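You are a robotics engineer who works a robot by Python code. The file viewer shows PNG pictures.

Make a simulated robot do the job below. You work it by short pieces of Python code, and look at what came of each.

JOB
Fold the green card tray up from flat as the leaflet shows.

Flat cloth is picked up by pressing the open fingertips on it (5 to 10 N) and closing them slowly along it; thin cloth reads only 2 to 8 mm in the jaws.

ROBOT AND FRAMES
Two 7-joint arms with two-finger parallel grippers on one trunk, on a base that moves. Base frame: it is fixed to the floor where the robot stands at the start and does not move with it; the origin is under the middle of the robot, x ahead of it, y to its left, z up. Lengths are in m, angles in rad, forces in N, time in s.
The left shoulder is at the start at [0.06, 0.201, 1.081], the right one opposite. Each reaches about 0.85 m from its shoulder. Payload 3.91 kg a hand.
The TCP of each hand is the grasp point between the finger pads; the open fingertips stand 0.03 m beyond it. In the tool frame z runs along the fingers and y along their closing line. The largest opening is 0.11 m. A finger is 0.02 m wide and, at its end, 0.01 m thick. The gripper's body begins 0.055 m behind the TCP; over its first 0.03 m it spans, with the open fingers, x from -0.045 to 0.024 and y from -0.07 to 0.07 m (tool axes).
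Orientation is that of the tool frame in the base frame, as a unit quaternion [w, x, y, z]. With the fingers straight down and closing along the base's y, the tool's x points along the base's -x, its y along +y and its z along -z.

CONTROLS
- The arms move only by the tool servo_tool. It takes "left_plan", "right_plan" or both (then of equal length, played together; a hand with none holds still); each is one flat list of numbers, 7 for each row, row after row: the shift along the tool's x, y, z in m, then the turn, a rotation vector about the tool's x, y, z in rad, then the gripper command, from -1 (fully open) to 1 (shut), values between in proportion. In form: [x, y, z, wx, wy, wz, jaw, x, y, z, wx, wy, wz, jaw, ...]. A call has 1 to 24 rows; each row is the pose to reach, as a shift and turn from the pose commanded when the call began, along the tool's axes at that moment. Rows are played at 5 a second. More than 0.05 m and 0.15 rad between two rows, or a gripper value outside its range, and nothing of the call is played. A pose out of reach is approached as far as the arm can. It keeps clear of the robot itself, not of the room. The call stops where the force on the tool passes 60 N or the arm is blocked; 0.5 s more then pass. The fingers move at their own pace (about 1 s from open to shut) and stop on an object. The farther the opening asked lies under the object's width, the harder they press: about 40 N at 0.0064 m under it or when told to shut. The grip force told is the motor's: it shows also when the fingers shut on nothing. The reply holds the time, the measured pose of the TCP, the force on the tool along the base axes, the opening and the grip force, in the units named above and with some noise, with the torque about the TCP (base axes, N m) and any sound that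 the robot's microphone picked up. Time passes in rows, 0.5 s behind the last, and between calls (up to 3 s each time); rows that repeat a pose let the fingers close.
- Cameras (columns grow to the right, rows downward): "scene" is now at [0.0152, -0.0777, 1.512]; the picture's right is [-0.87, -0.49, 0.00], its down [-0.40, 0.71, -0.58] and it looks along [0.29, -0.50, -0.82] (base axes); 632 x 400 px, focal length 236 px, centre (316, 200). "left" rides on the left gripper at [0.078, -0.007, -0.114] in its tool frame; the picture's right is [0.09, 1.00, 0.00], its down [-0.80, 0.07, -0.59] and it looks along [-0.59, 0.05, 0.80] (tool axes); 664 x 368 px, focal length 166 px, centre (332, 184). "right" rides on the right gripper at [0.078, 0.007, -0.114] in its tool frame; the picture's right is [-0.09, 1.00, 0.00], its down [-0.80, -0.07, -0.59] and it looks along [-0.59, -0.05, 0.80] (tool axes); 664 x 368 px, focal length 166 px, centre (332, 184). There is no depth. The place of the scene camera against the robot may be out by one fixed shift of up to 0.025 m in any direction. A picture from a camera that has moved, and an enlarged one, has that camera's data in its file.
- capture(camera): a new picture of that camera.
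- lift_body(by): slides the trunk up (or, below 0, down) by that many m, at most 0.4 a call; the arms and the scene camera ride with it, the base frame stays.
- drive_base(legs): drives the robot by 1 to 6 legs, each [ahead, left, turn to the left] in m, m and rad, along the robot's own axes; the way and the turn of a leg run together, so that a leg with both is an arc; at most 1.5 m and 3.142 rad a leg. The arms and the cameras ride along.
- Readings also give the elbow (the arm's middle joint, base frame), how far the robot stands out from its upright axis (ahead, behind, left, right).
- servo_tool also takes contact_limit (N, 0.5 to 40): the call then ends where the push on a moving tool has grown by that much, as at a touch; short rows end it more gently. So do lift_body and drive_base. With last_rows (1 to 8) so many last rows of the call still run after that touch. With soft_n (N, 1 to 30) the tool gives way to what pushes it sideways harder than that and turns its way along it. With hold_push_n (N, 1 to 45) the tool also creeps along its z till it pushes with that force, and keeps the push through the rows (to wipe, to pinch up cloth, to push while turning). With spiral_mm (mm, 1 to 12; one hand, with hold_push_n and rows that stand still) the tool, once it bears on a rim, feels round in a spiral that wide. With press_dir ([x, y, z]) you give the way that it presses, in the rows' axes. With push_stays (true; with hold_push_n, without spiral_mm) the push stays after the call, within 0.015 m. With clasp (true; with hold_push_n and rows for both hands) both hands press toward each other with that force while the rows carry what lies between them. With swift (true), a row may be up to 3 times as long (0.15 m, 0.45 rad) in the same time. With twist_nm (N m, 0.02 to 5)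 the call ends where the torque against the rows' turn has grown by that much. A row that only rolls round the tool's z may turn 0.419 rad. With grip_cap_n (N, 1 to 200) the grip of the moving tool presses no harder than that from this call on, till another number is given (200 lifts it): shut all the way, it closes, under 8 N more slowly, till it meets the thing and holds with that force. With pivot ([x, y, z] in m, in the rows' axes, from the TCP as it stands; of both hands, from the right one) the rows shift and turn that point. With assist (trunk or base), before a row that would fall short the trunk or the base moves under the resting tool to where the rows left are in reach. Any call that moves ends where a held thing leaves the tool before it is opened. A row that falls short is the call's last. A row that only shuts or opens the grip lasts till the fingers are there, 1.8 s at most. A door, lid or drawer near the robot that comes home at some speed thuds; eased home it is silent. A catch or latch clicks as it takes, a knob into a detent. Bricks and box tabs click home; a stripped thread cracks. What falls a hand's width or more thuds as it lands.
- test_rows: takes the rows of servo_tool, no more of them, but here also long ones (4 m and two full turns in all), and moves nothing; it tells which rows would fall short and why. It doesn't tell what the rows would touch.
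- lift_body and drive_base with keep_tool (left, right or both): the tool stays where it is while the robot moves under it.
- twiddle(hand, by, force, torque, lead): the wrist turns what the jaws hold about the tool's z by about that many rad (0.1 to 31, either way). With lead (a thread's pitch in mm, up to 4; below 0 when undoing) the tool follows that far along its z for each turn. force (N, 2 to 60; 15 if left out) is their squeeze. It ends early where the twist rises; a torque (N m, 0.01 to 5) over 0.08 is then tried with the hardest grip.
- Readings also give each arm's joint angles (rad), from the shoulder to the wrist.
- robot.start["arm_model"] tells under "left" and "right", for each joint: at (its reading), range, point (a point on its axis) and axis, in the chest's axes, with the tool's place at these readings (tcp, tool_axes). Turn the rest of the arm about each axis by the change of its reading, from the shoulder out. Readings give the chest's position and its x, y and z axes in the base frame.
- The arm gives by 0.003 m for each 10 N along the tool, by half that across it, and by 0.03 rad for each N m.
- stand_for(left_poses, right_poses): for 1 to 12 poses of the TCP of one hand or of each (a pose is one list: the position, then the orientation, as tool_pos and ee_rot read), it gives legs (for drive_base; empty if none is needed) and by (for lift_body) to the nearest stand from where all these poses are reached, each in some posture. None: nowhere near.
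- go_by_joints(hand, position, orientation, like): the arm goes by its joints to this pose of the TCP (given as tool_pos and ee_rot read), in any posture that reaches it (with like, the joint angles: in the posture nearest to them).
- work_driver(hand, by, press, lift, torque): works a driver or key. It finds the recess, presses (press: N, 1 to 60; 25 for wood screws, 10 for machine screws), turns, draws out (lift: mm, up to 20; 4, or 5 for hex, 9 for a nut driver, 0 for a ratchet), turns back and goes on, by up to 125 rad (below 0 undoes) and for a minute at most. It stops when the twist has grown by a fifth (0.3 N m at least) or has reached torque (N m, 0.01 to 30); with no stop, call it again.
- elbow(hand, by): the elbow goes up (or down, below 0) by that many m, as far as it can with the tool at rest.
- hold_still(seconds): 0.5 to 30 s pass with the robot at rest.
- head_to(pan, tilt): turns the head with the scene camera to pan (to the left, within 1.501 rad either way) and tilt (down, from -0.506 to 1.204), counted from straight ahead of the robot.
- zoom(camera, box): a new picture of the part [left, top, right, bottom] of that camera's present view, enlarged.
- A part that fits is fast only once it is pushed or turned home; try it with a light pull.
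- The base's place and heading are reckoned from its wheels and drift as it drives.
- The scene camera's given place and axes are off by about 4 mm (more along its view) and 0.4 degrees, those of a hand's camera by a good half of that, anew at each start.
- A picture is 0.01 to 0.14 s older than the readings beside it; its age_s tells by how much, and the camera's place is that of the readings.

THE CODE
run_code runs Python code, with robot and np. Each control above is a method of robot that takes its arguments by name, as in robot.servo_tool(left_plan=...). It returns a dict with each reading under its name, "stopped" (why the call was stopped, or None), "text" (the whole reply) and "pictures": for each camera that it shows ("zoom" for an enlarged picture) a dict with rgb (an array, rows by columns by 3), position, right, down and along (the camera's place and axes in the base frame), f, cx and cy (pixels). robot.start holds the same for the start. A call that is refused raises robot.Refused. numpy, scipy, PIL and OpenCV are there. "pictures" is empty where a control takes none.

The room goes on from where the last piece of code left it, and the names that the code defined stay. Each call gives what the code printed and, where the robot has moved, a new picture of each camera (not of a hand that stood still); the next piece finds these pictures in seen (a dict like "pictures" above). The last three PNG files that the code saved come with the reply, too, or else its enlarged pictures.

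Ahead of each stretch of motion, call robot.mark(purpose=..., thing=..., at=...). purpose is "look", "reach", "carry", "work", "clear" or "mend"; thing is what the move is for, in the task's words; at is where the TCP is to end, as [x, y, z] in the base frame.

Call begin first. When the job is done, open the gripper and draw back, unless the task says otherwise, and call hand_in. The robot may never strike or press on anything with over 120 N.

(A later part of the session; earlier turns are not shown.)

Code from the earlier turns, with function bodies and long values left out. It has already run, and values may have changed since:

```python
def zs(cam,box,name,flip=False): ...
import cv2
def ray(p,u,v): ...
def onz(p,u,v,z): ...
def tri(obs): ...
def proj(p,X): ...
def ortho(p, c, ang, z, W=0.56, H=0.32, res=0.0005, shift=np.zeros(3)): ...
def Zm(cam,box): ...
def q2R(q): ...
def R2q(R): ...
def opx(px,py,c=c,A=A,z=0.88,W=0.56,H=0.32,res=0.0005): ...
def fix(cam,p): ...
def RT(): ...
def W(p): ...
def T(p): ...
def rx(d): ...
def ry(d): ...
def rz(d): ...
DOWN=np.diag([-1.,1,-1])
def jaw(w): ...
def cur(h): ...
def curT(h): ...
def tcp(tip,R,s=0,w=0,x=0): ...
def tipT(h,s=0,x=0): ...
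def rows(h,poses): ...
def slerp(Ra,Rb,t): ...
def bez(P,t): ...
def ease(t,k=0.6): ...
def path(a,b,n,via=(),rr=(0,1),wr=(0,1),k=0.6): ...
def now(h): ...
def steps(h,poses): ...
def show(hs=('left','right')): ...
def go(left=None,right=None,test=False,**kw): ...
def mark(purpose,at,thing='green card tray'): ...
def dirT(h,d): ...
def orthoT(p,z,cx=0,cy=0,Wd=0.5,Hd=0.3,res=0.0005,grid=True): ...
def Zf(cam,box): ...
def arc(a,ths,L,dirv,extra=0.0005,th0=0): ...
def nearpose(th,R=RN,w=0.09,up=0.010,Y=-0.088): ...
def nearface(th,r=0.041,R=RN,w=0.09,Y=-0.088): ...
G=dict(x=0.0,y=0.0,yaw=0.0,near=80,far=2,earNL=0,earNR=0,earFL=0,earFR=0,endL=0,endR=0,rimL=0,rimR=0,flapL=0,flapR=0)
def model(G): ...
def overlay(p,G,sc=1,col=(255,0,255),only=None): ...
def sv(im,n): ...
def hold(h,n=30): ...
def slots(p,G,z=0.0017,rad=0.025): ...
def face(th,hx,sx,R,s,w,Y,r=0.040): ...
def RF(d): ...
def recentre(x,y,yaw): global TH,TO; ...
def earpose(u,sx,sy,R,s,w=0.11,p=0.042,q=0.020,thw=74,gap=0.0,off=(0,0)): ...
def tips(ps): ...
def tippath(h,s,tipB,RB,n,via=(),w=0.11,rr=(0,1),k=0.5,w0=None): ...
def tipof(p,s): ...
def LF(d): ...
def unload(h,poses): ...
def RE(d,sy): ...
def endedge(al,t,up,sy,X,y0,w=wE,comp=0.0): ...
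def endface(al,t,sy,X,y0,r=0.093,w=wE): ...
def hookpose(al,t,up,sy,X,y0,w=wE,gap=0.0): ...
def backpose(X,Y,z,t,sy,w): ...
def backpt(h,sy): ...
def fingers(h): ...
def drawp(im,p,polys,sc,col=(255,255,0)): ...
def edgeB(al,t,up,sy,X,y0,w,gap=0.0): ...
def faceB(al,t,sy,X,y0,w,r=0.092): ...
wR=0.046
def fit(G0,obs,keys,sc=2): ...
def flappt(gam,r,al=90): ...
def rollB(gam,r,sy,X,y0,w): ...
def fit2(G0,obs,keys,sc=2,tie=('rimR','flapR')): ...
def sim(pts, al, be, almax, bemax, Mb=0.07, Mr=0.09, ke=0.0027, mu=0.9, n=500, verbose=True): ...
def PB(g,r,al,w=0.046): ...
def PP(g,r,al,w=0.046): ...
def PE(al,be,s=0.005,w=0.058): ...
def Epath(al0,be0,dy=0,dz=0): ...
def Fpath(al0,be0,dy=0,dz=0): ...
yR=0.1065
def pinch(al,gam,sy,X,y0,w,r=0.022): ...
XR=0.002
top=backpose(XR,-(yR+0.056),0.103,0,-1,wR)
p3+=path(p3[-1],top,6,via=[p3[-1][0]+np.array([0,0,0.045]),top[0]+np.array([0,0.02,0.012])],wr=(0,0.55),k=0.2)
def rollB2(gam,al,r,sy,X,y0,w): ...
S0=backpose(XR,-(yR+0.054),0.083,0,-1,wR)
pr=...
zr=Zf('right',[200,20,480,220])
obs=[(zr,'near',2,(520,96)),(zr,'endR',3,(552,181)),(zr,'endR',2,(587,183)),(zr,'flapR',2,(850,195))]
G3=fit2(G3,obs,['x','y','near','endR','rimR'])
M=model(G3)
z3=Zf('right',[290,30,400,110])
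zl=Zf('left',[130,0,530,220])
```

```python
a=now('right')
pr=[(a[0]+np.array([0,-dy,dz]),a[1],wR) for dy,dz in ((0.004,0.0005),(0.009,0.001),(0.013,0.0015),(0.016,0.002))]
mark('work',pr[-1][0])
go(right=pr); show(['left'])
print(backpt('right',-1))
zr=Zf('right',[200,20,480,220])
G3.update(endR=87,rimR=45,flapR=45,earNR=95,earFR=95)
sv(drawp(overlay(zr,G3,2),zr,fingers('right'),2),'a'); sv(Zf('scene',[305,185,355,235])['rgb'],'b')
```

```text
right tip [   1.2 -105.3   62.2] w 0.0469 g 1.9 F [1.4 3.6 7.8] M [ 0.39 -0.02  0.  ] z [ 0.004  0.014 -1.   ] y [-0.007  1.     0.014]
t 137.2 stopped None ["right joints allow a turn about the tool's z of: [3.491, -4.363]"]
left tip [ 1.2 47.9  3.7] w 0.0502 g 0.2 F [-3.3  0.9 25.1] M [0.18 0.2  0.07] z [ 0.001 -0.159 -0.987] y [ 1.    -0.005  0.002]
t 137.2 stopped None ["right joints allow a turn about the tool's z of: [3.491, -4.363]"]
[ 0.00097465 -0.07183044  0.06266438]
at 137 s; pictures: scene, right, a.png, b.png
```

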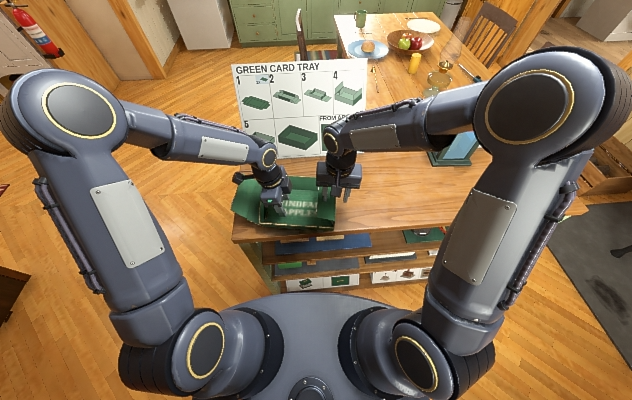

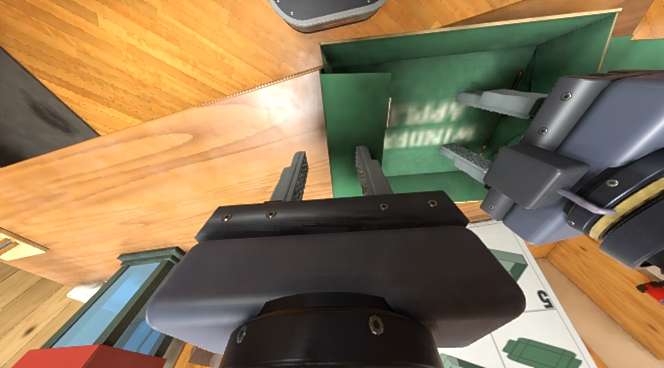

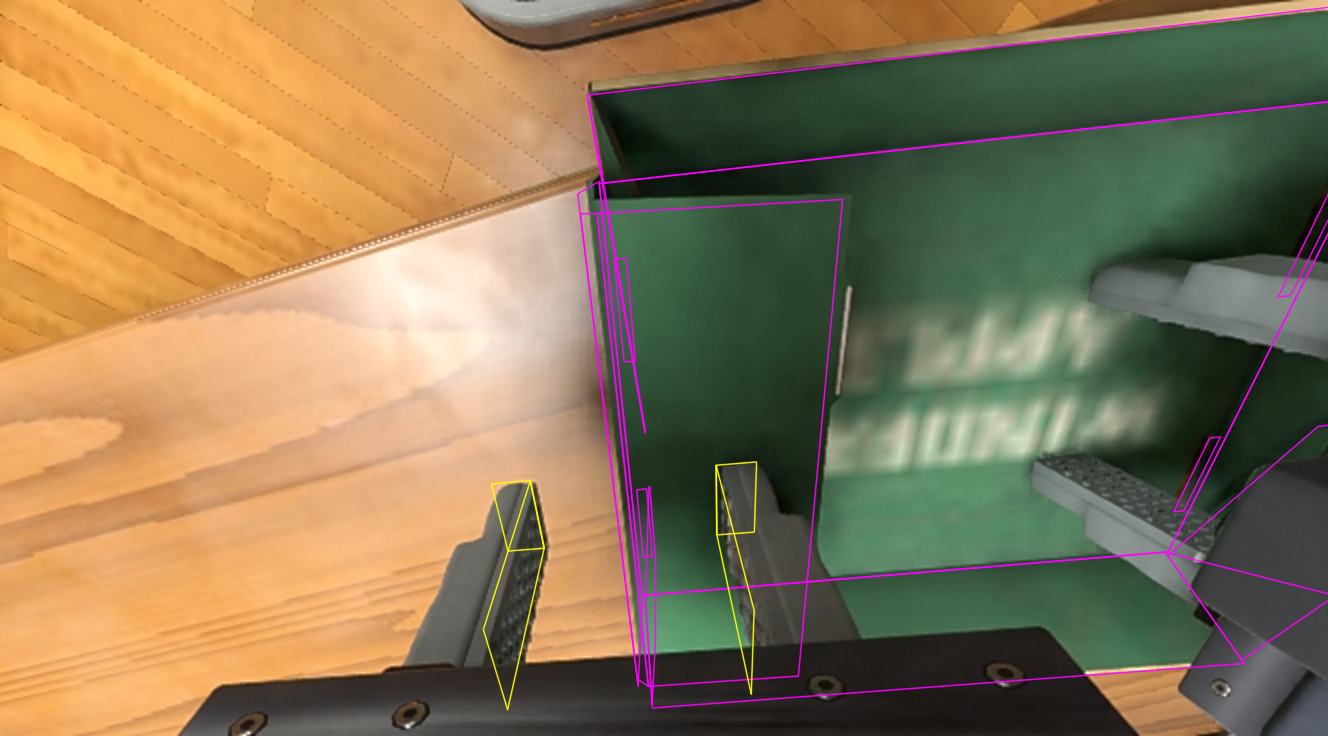

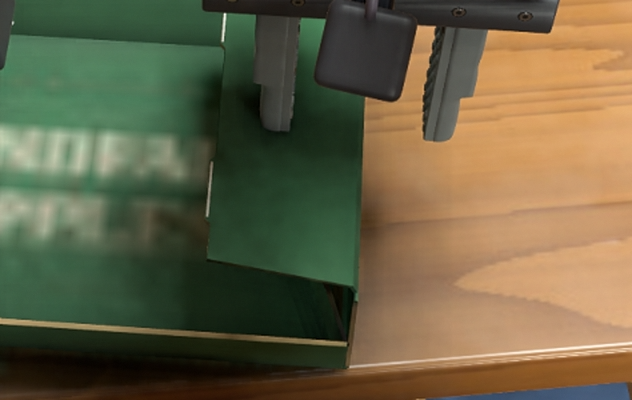

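```python
def wallpic():
    z=Zf('left',[130,60,530,200]); im=cv2.resize(z['rgb'],None,fx=2,fy=2,interpolation=cv2.INTER_CUBIC)
    for th in range(55,96,5):
        M=model(dict(G,near=th,far=th,y=-0.001,x=0.001))
        for k in ('near','far'):
            uv=proj(z,W(M[k][1]))*2; cv2.circle(im,tuple(int(t) for t in uv),2,(255,0,255),-1)
            if th%10==0: cv2.putText(im,str(th),(int(uv[0])-8,int(uv[1])-8),0,0.4,(255,255,0),1)
    return im[120:420]
w_0=wallpic()
a=now('right')
pr=[(a[0]+np.array([0,-dy,-dz]),a[1],wR) for dy,dz in ((0.001,0.001),(0.002,0.002),(0.003,0.003),(0.003,0.003),(0.003,0.003),(0.003,0.003))]
mark('work',pr[-1][0])
go(right=pr); show(['left'])
print(backpt('right',-1))
sv(np.vstack([w_0,wallpic()]),'a')
z3=Zf('right',[290,30,400,110]); sv(overlay(z3,G3,2),'b')
```

```text
right tip [   2.  -106.1   61.9] w 0.047 g 2.8 F [ 1.6  5.2 11.9] M [ 0.55 -0.04 -0.01] z [ 0.004  0.02  -1.   ] y [-0.004  1.     0.02 ]
t 138.5 stopped None ["right joints allow a turn about the tool's z of: [3.491, -4.189]"]
left tip [ 1.2 47.9  3.7] w 0.0502 g 0.0 F [-2.9  0.9 24.7] M [0.16 0.19 0.02] z [ 0.001 -0.159 -0.987] y [ 1.    -0.005  0.002]
t 138.5 stopped None ["right joints allow a turn about the tool's z of: [3.491, -4.189]"]
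[ 0.00186952 -0.07261787  0.0625806 ]
at 139 s; pictures: scene, a.png, b.png
```

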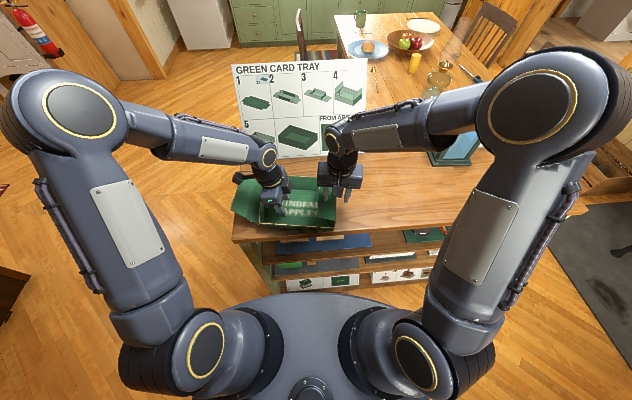

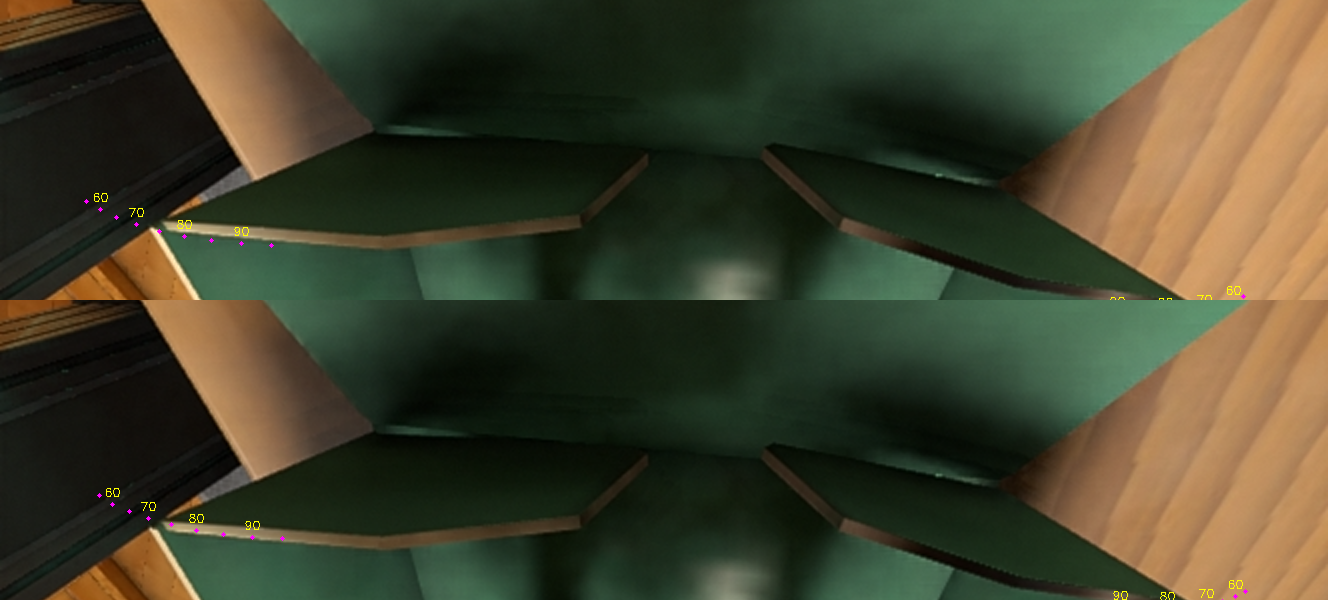

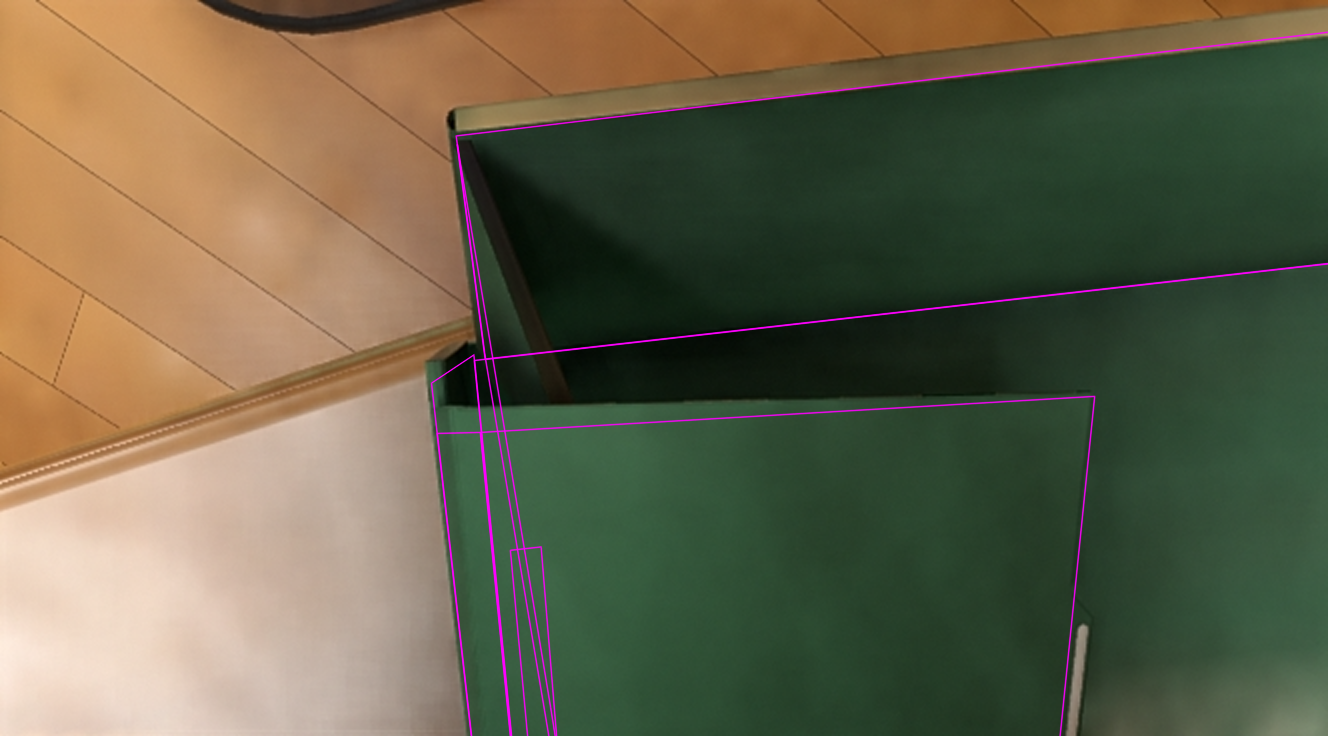

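```python
RV=LF(0)
T0=(tcp([0.0,0.1055,0.0635],RV),RV,0.082)
a=now('left')
pl=unload('left',path(a,T0,8,via=[a[0]+np.array([0,0.005,0.085]),T0[0]+np.array([0,-0.008,0.015])],wr=(0.1,0.8),k=0.4))
b=now('right')
b1=(b[0]+np.array([0,0.004,0.0045]),b[1],wR)
pr=path(b,b1,2)+[b1]*6
tips(pl)
mark('mend',T0[0])
go(pl,pr)
zl=Zf('left',[200,60,480,220])
sv(drawp(overlay(zl,dict(G,near=73,far=73),2),zl,fingers('left'),2),'a')
sv(Zf('scene',[225,150,385,250])['rgb'],'b')
```

```text
[0.026 0.051 0.034] [-0.025  0.051  0.034]
[0.028 0.056 0.055] [-0.028  0.057  0.055]
[0.031 0.065 0.071] [-0.031  0.065  0.071]
[0.034 0.076 0.08 ] [-0.035  0.076  0.08 ]
[0.037 0.087 0.083] [-0.038  0.087  0.083]
[0.039 0.096 0.081] [-0.041  0.096  0.081]
[0.04  0.102 0.077] [-0.042  0.102  0.077]
[0.04  0.106 0.073] [-0.042  0.106  0.073]
left tip [ -0.3 104.7  62. ] w 0.0822 g 0.0 F [-0.1 -0.6 -0.1] M [-0.03  0.01  0.  ] z [-0.004  0.    -1.   ] y [ 1.     0.005 -0.004]
right tip [   1.5 -106.3   61.7] w 0.0462 g 0.0 F [-0.1 -0.3  2. ] M [ 0.08  0.01 -0.04] z [-0.002 -0.001 -1.   ] y [-0.004  1.    -0.001]
t 141.3 stopped None ["left joints allow a turn about the tool's z of: [2.269, -5.411]", "right joints allow a turn about the tool's z of: [3.491, -4.363]"]
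at 141 s; pictures: scene, left, a.png, b.png
```

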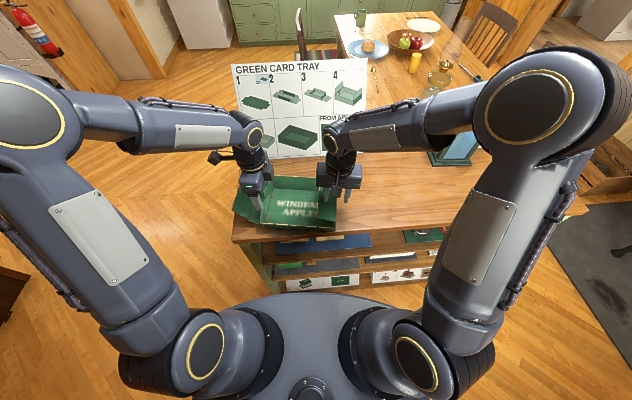

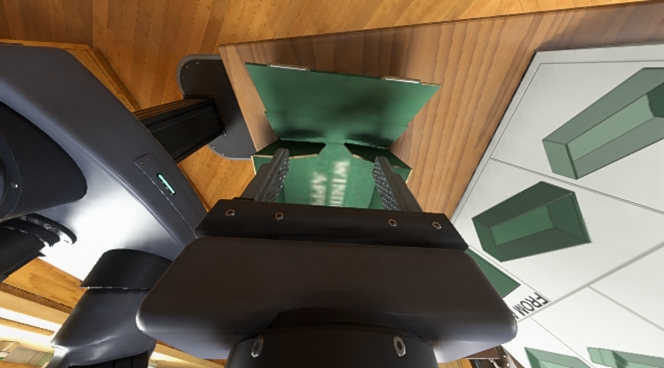

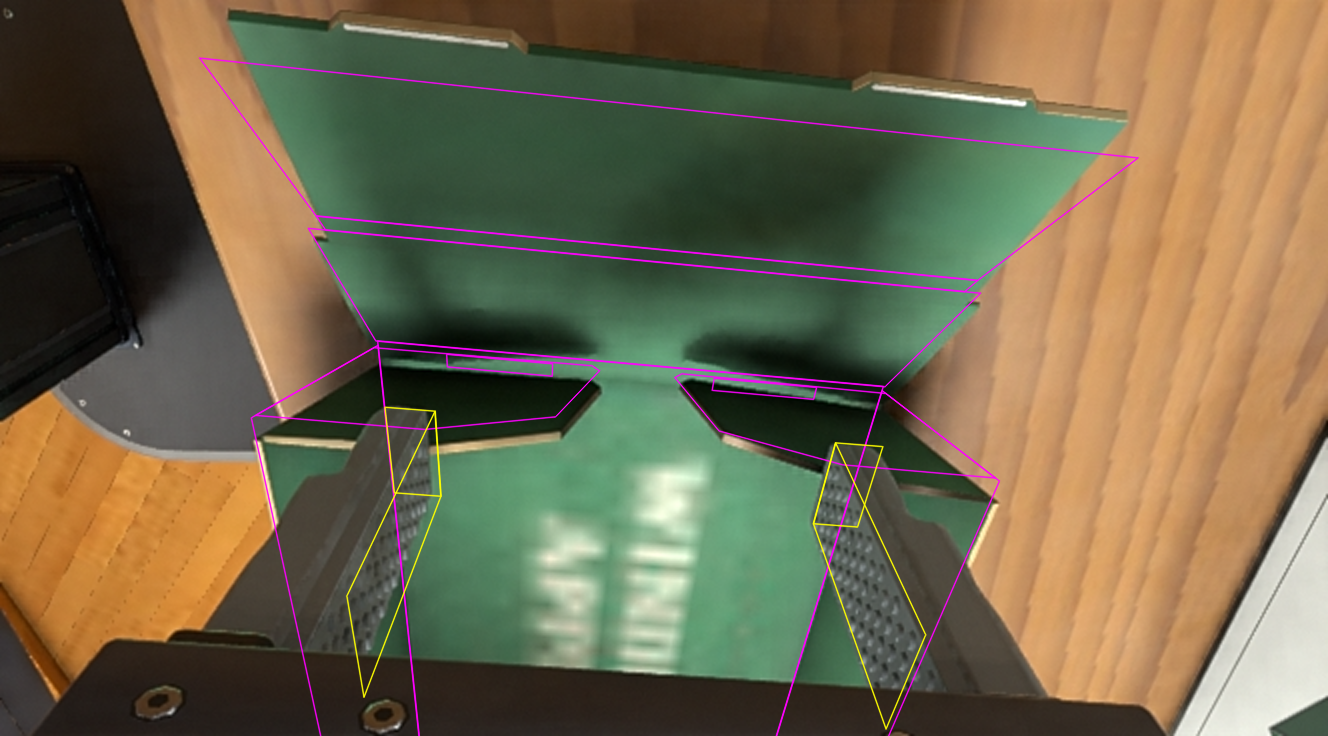

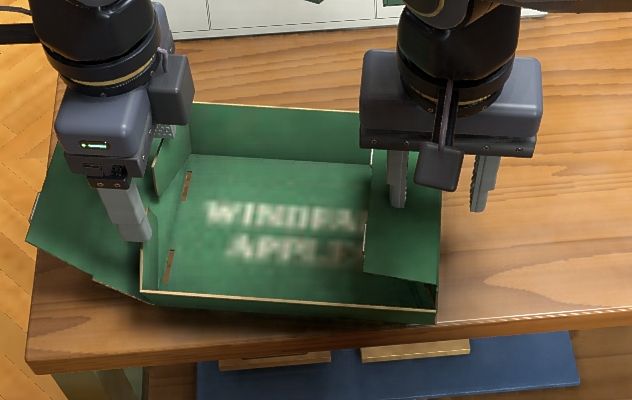

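```python
def onears(z,w): return (tcp([0.0,0.1040,z],RV),RV,w)
pl=[onears(0.0595,0.082),onears(0.0570,0.082),onears(0.0555,0.076),onears(0.0542,0.068),onears(0.0525,0.061),onears(0.0505,0.056),onears(0.049,0.056),onears(0.048,0.056)]
mark('work',pl[-1][0])
go(left=pl); show(['right'])
zl=Zf('left',[200,60,480,220])
sv(drawp(overlay(zl,dict(G,near=87,far=87,y=-0.004),2),zl,fingers('left'),2),'a')
sv(Zf('scene',[225,150,385,250])['rgb'],'b')
z3=Zf('right',[290,30,400,110]); sv(z3['rgb'],'c')
```

```text
left tip [ -0.6 104.4  54. ] w 0.0547 g 0.1 F [ 0.2  2.2 15.3] M [ 0.07  0.04 -0.03] z [ 0.005 -0.003 -1.   ] y [ 1.    -0.006  0.005]
t 143.1 stopped None ["left joints allow a turn about the tool's z of: [2.269, -5.411]"]
right tip [   1.5 -106.6   61.4] w 0.0462 g 0.0 F [ 0.2 -0.6  1.7] M [ 0.05 -0.02 -0.02] z [-0.002 -0.001 -1.   ] y [-0.004  1.    -0.001]
t 143.1 stopped None ["left joints allow a turn about the tool's z of: [2.269, -5.411]"]
at 143 s; pictures: scene, left, a.png, b.png, c.png
```

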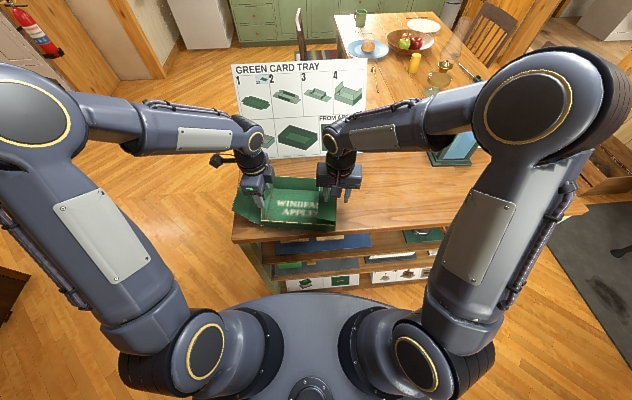

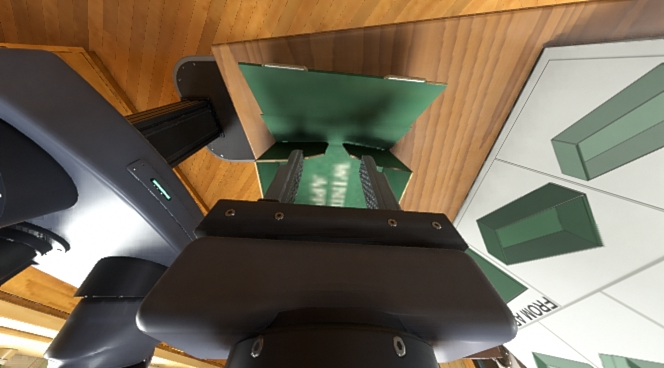

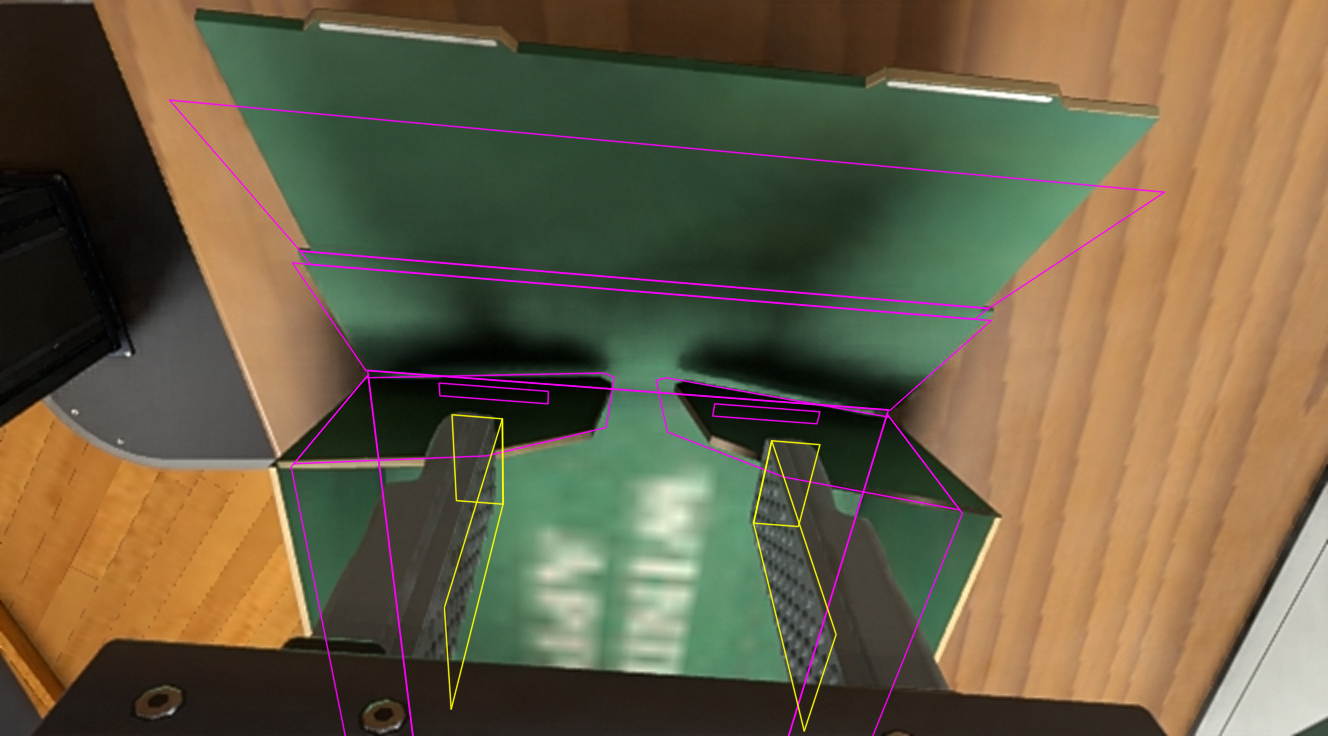

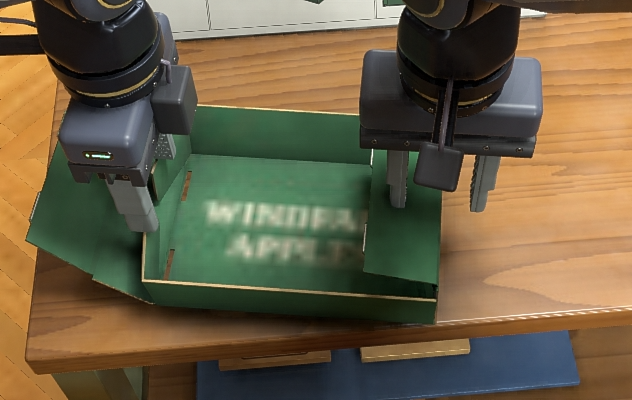

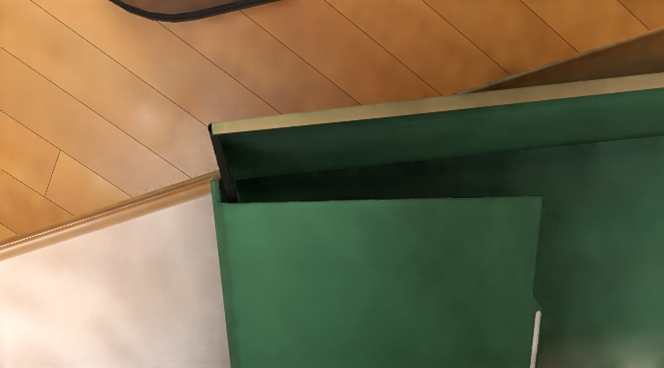

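```python
G4=dict(G,near=82,far=78,y=-0.004,endL=42,rimL=0,flapL=0)
obs=[(zl,'near',1,(274,466)),(zl,'far',1,(998,517)),(zl,'endL',3,(368,372)),(zl,'endL',0,(888,411)),(zl,'endL',2,(300,249)),(zl,'endL',1,(993,309)),(zl,'flapL',2,(197,16)),(zl,'flapL',1,(1158,112))]
G4=fit2(G4,obs,['x','y','yaw','near','far','endL','rimL'],tie=('rimL','flapL'))
z5=Zf('left',[240,120,430,200])
sv(drawp(overlay(z5,G4,2),z5,fingers('left'),2),'a')
zr=Zf('right',[200,20,480,220])
sv(drawp(overlay(zr,dict(G3,near=G4['near'],far=G4['far'],y=-0.005,endR=90,rimR=43,flapR=43),2),zr,fingers('right'),2),'b')
```

```text
{'x': 0.0003, 'y': -0.0053, 'yaw': -0.1558, 'near': 81.7207, 'far': 77.2059, 'endL': 40.0317, 'rimL': 2.6413} [-0.  3.  0.  2.  1.  3.  3.  4.  0. -0. -2. -1. -5. -2.  5.  1.]
at 143 s; pictures: a.png, b.png
```

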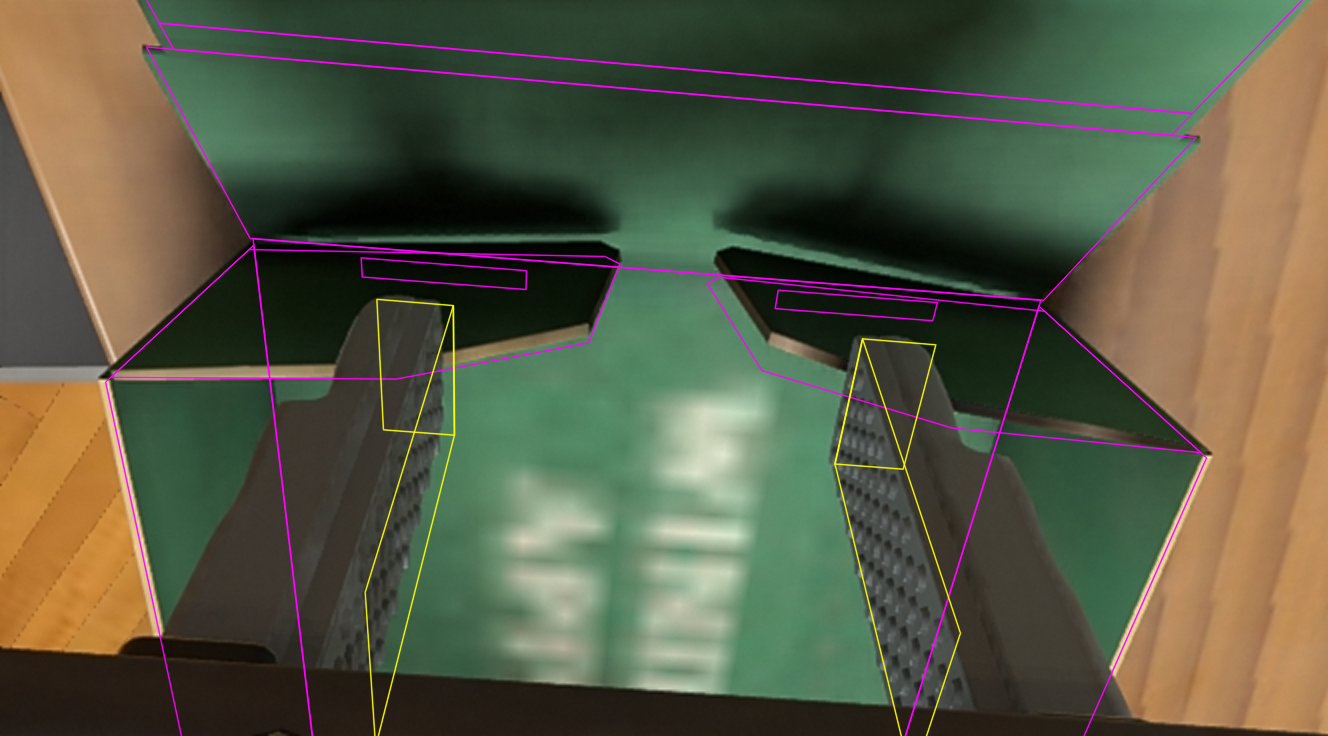

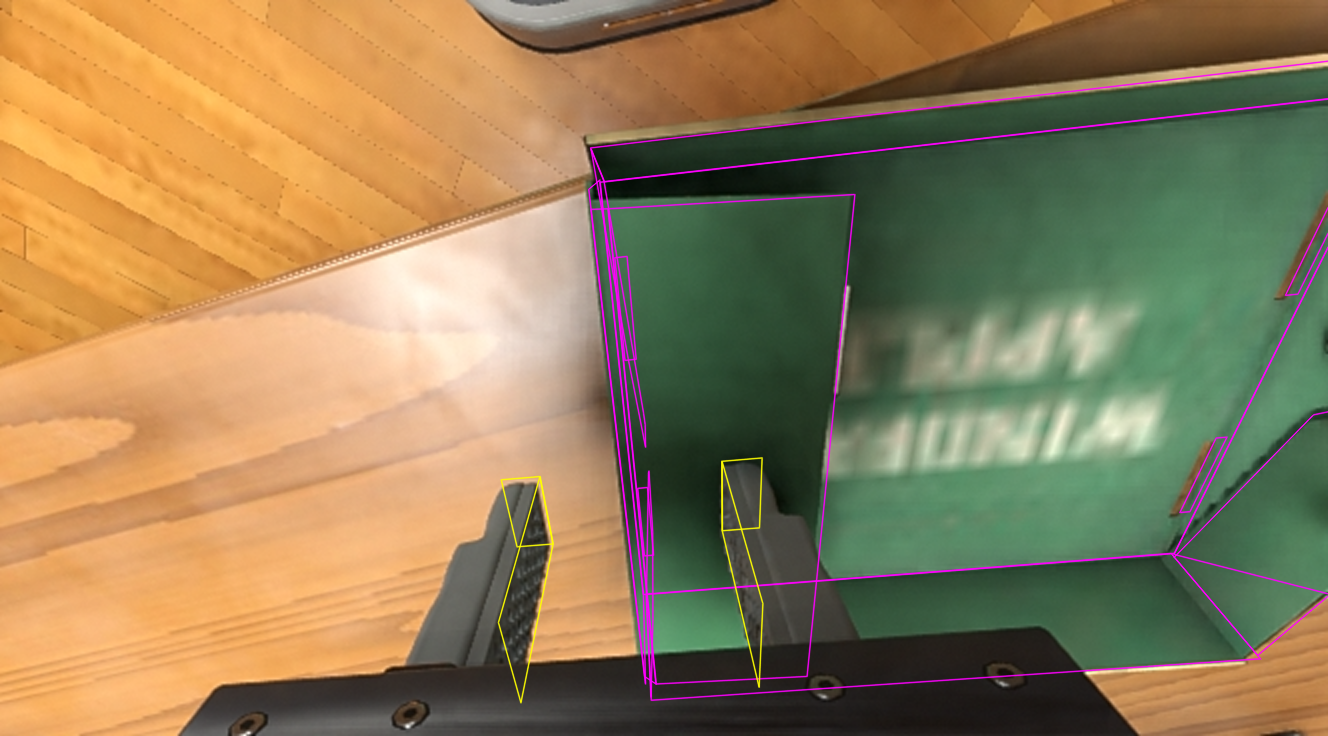

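```python
p0,R0=curT('left'); t0=tipT('left')
pl=[]
for k,w in ((0.0,0.050),(0.25,0.045),(0.5,0.041),(0.8,0.041),(1,0.041)):
    R=ry(2.5*k)@R0
    pl.append((tcp(t0+k*np.array([-0.002,-0.006,-0.0015]),R),R,w))
mark('work',pl[-1][0])
go(left=pl); show(['right'])
zl=Zf('left',[200,60,480,220])
sv(drawp(overlay(zl,dict(G4,near=87,far=87),2),zl,fingers('left'),2),'a')
zr=Zf('right',[200,20,480,220])
sv(drawp(overlay(zr,dict(G3,near=87,far=87,y=-0.006,endR=90,rimR=43,flapR=43),2),zr,fingers('right'),2),'b')
sv(Zf('scene',[225,150,385,250])['rgb'],'c')
```

```text
left tip [-3.6 99.1 50.1] w 0.04 g 0.0 F [0.8 1.1 6.3] M [ 0.01 -0.02  0.01] z [-0.036  0.001 -0.999] y [ 0.999 -0.004 -0.036]
t 144.6 stopped None ["left joints allow a turn about the tool's z of: [2.269, -5.411]"]
right tip [   1.4 -107.3   60.1] w 0.0462 g 0.1 F [-0.6 -0.2  1.8] M [0.01 0.02 0.01] z [-0.004 -0.001 -1.   ] y [-0.004  1.    -0.001]
t 144.6 stopped None ["left joints allow a turn about the tool's z of: [2.269, -5.411]"]
at 145 s; pictures: scene, left, a.png, b.png, c.png
```

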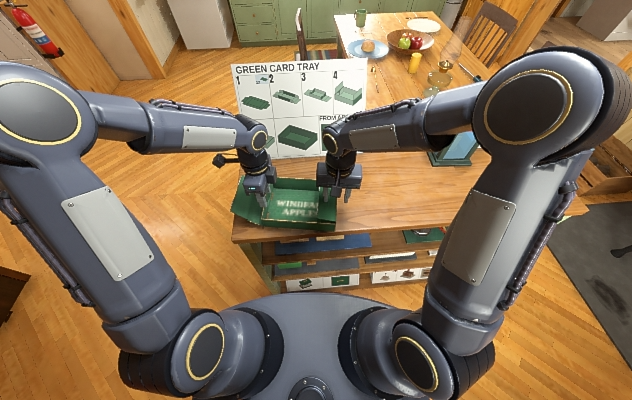

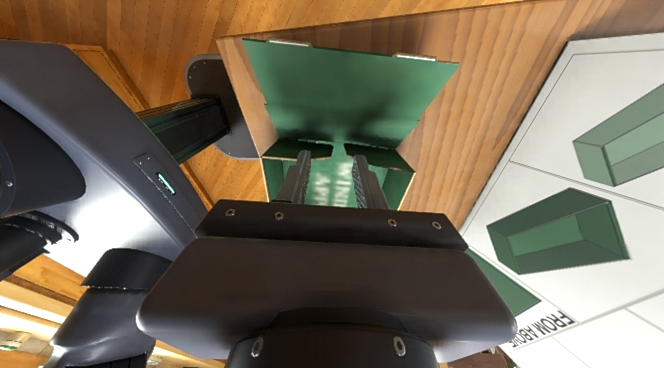

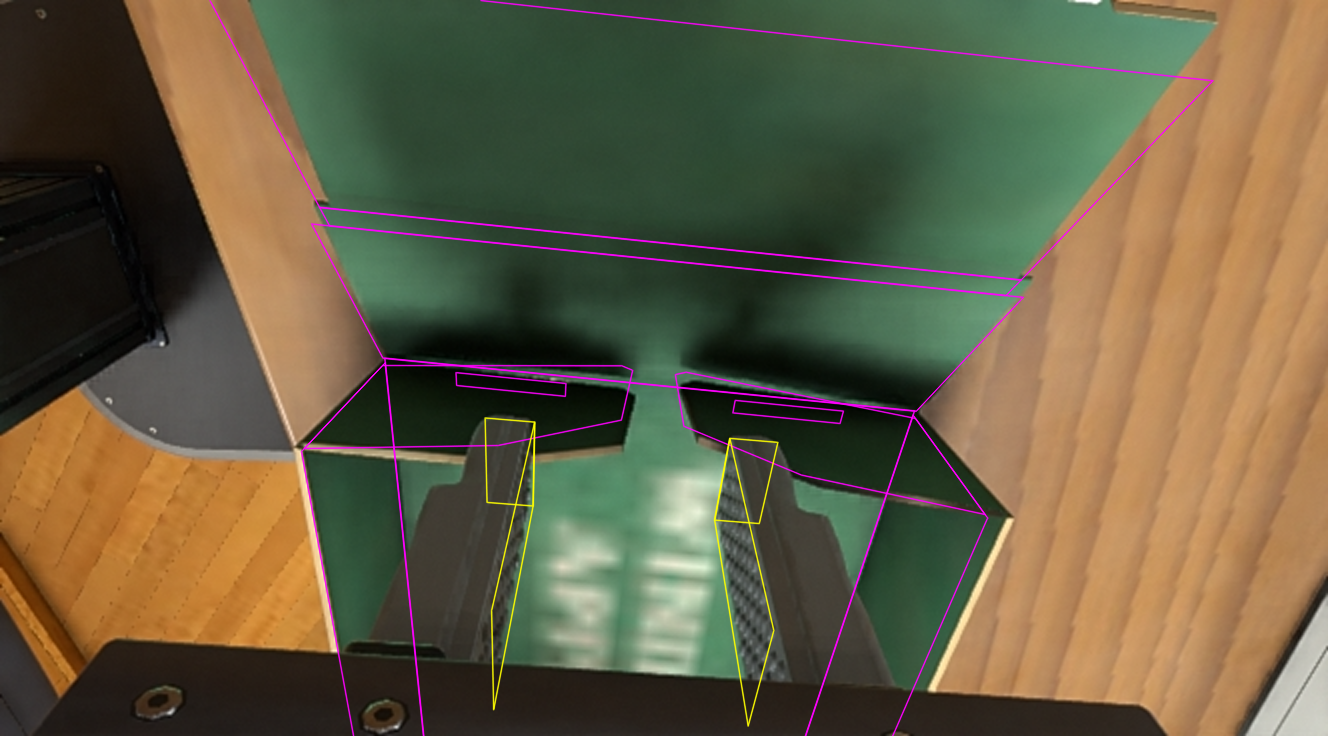

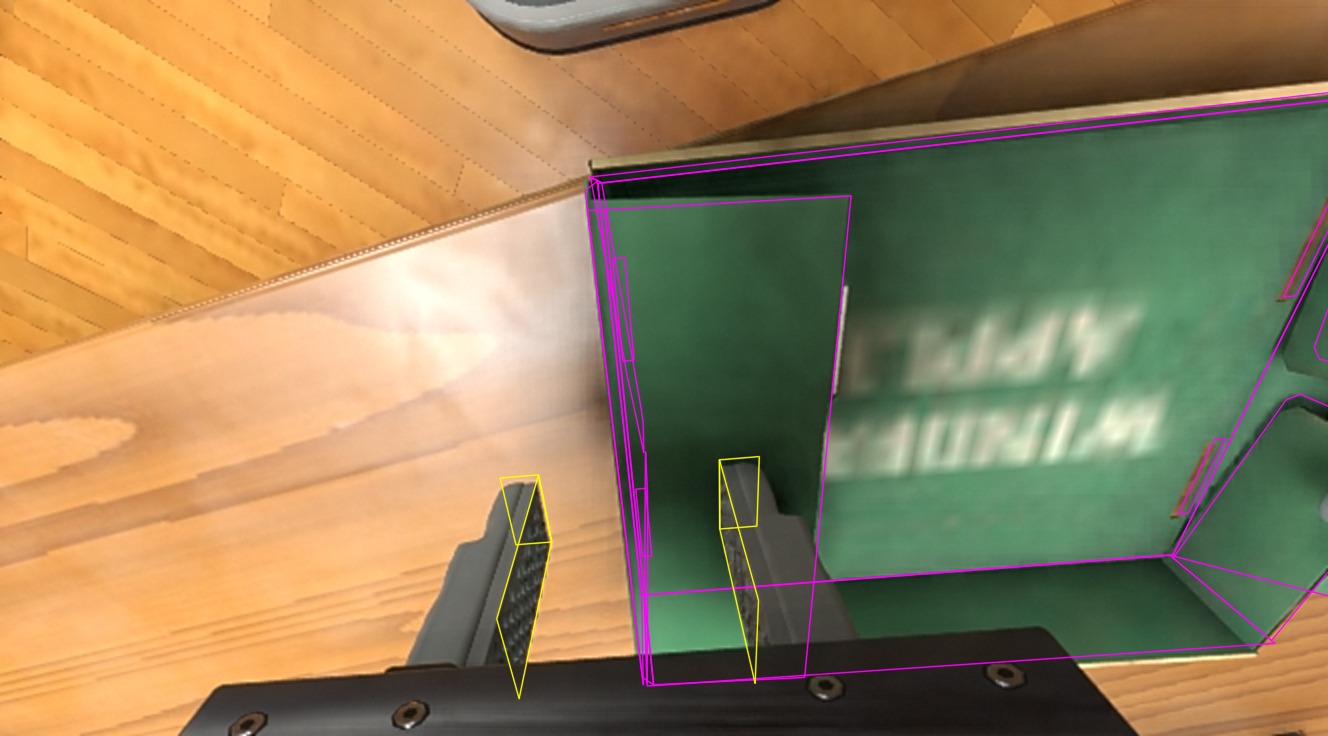

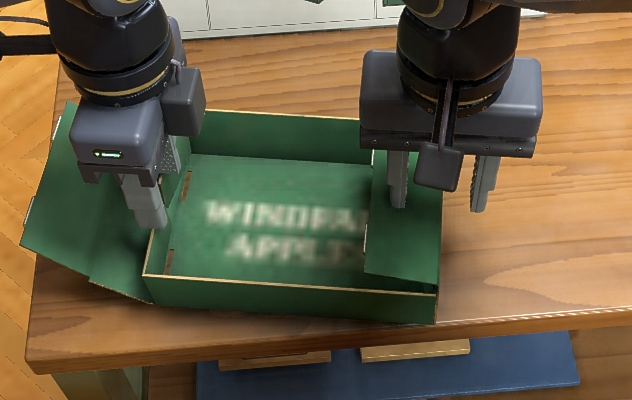

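```python
p0,R0=curT('left'); t0=tipT('left')
pl=[]
for k,w in ((0.0,0.0365),(0.5,0.0365),(1,0.0365)):
    R=ry(2.5*k)@R0
    pl.append((tcp(t0+k*np.array([-0.002,0,-0.0015]),R),R,w))
mark('work',pl[-1][0])
go(left=pl)
yR=0.1104;XR=0.002
def straddle(gam,r,yo,sy,X,y0,dz=0.001):
    y,z=flappt(gam,r); w=yo-y
    return (tcp([X,sy*(y0+(y+yo)/2),z+dz],DOWN),DOWN,w)
pr=[straddle(g,r_,yo,-1,XR,yR) for g,r_,yo in ((186,0.0225,0.013),(198,0.0228,0.007),(211,0.0235,0.003),(224,0.025,0.0015),(236,0.027,0.0012))]
tips(pr)
mark('work',pr[-1][0])
go(right=pr); show(['left'])
zr=Zf('right',[250,20,450,200])
sv(drawp(overlay(zr,dict(G3,near=86,far=86,y=-0.006,endR=90,rimR=73,flapR=73),2),zr,fingers('right'),2),'a')
zl=Zf('left',[200,60,480,220])
sv(drawp(overlay(zl,dict(G4,near=87,far=87),2),zl,fingers('left'),2),'b')
sv(Zf('scene',[290,170,370,235])['rgb'],'c')
```

```text
left tip [-5.6 97.9 49.1] w 0.0356 g 0.2 F [ 0.7  1.2 10.5] M [ 0.05  0.07 -0.04] z [-0.08  -0.    -0.997] y [ 0.997 -0.007 -0.08 ]
t 145.7 stopped None ["left joints allow a turn about the tool's z of: [2.269, -5.411]"]
[ 0.002 -0.084  0.056] [ 0.002 -0.123  0.056]
[ 0.002 -0.084  0.051] [ 0.002 -0.117  0.051]
[ 0.002 -0.085  0.045] [ 0.002 -0.113  0.045]
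[ 0.002 -0.087  0.04 ] [ 0.002 -0.112  0.04 ]
[ 0.002 -0.09   0.034] [ 0.002 -0.112  0.034]
right tip [   3.5 -100.9   35. ] w 0.0219 g 1.4 F [ 1.1 -0.4  2.5] M [-0.06  0.01  0.03] z [ 0.004 -0.005 -1.   ] y [ 0.002  1.    -0.005]
t 147.2 stopped None ["right joints allow a turn about the tool's z of: [3.491, -4.363]"]
left tip [-5.8 97.5 48.9] w 0.0355 g 0.0 F [1.1 0.6 9.8] M [0.03 0.06 0.  ] z [-0.081 -0.002 -0.997] y [ 0.997 -0.006 -0.081]
t 147.2 stopped None ["right joints allow a turn about the tool's z of: [3.491, -4.363]"]
at 147 s; pictures: scene, right, left, a.png, b.png, c.png
```

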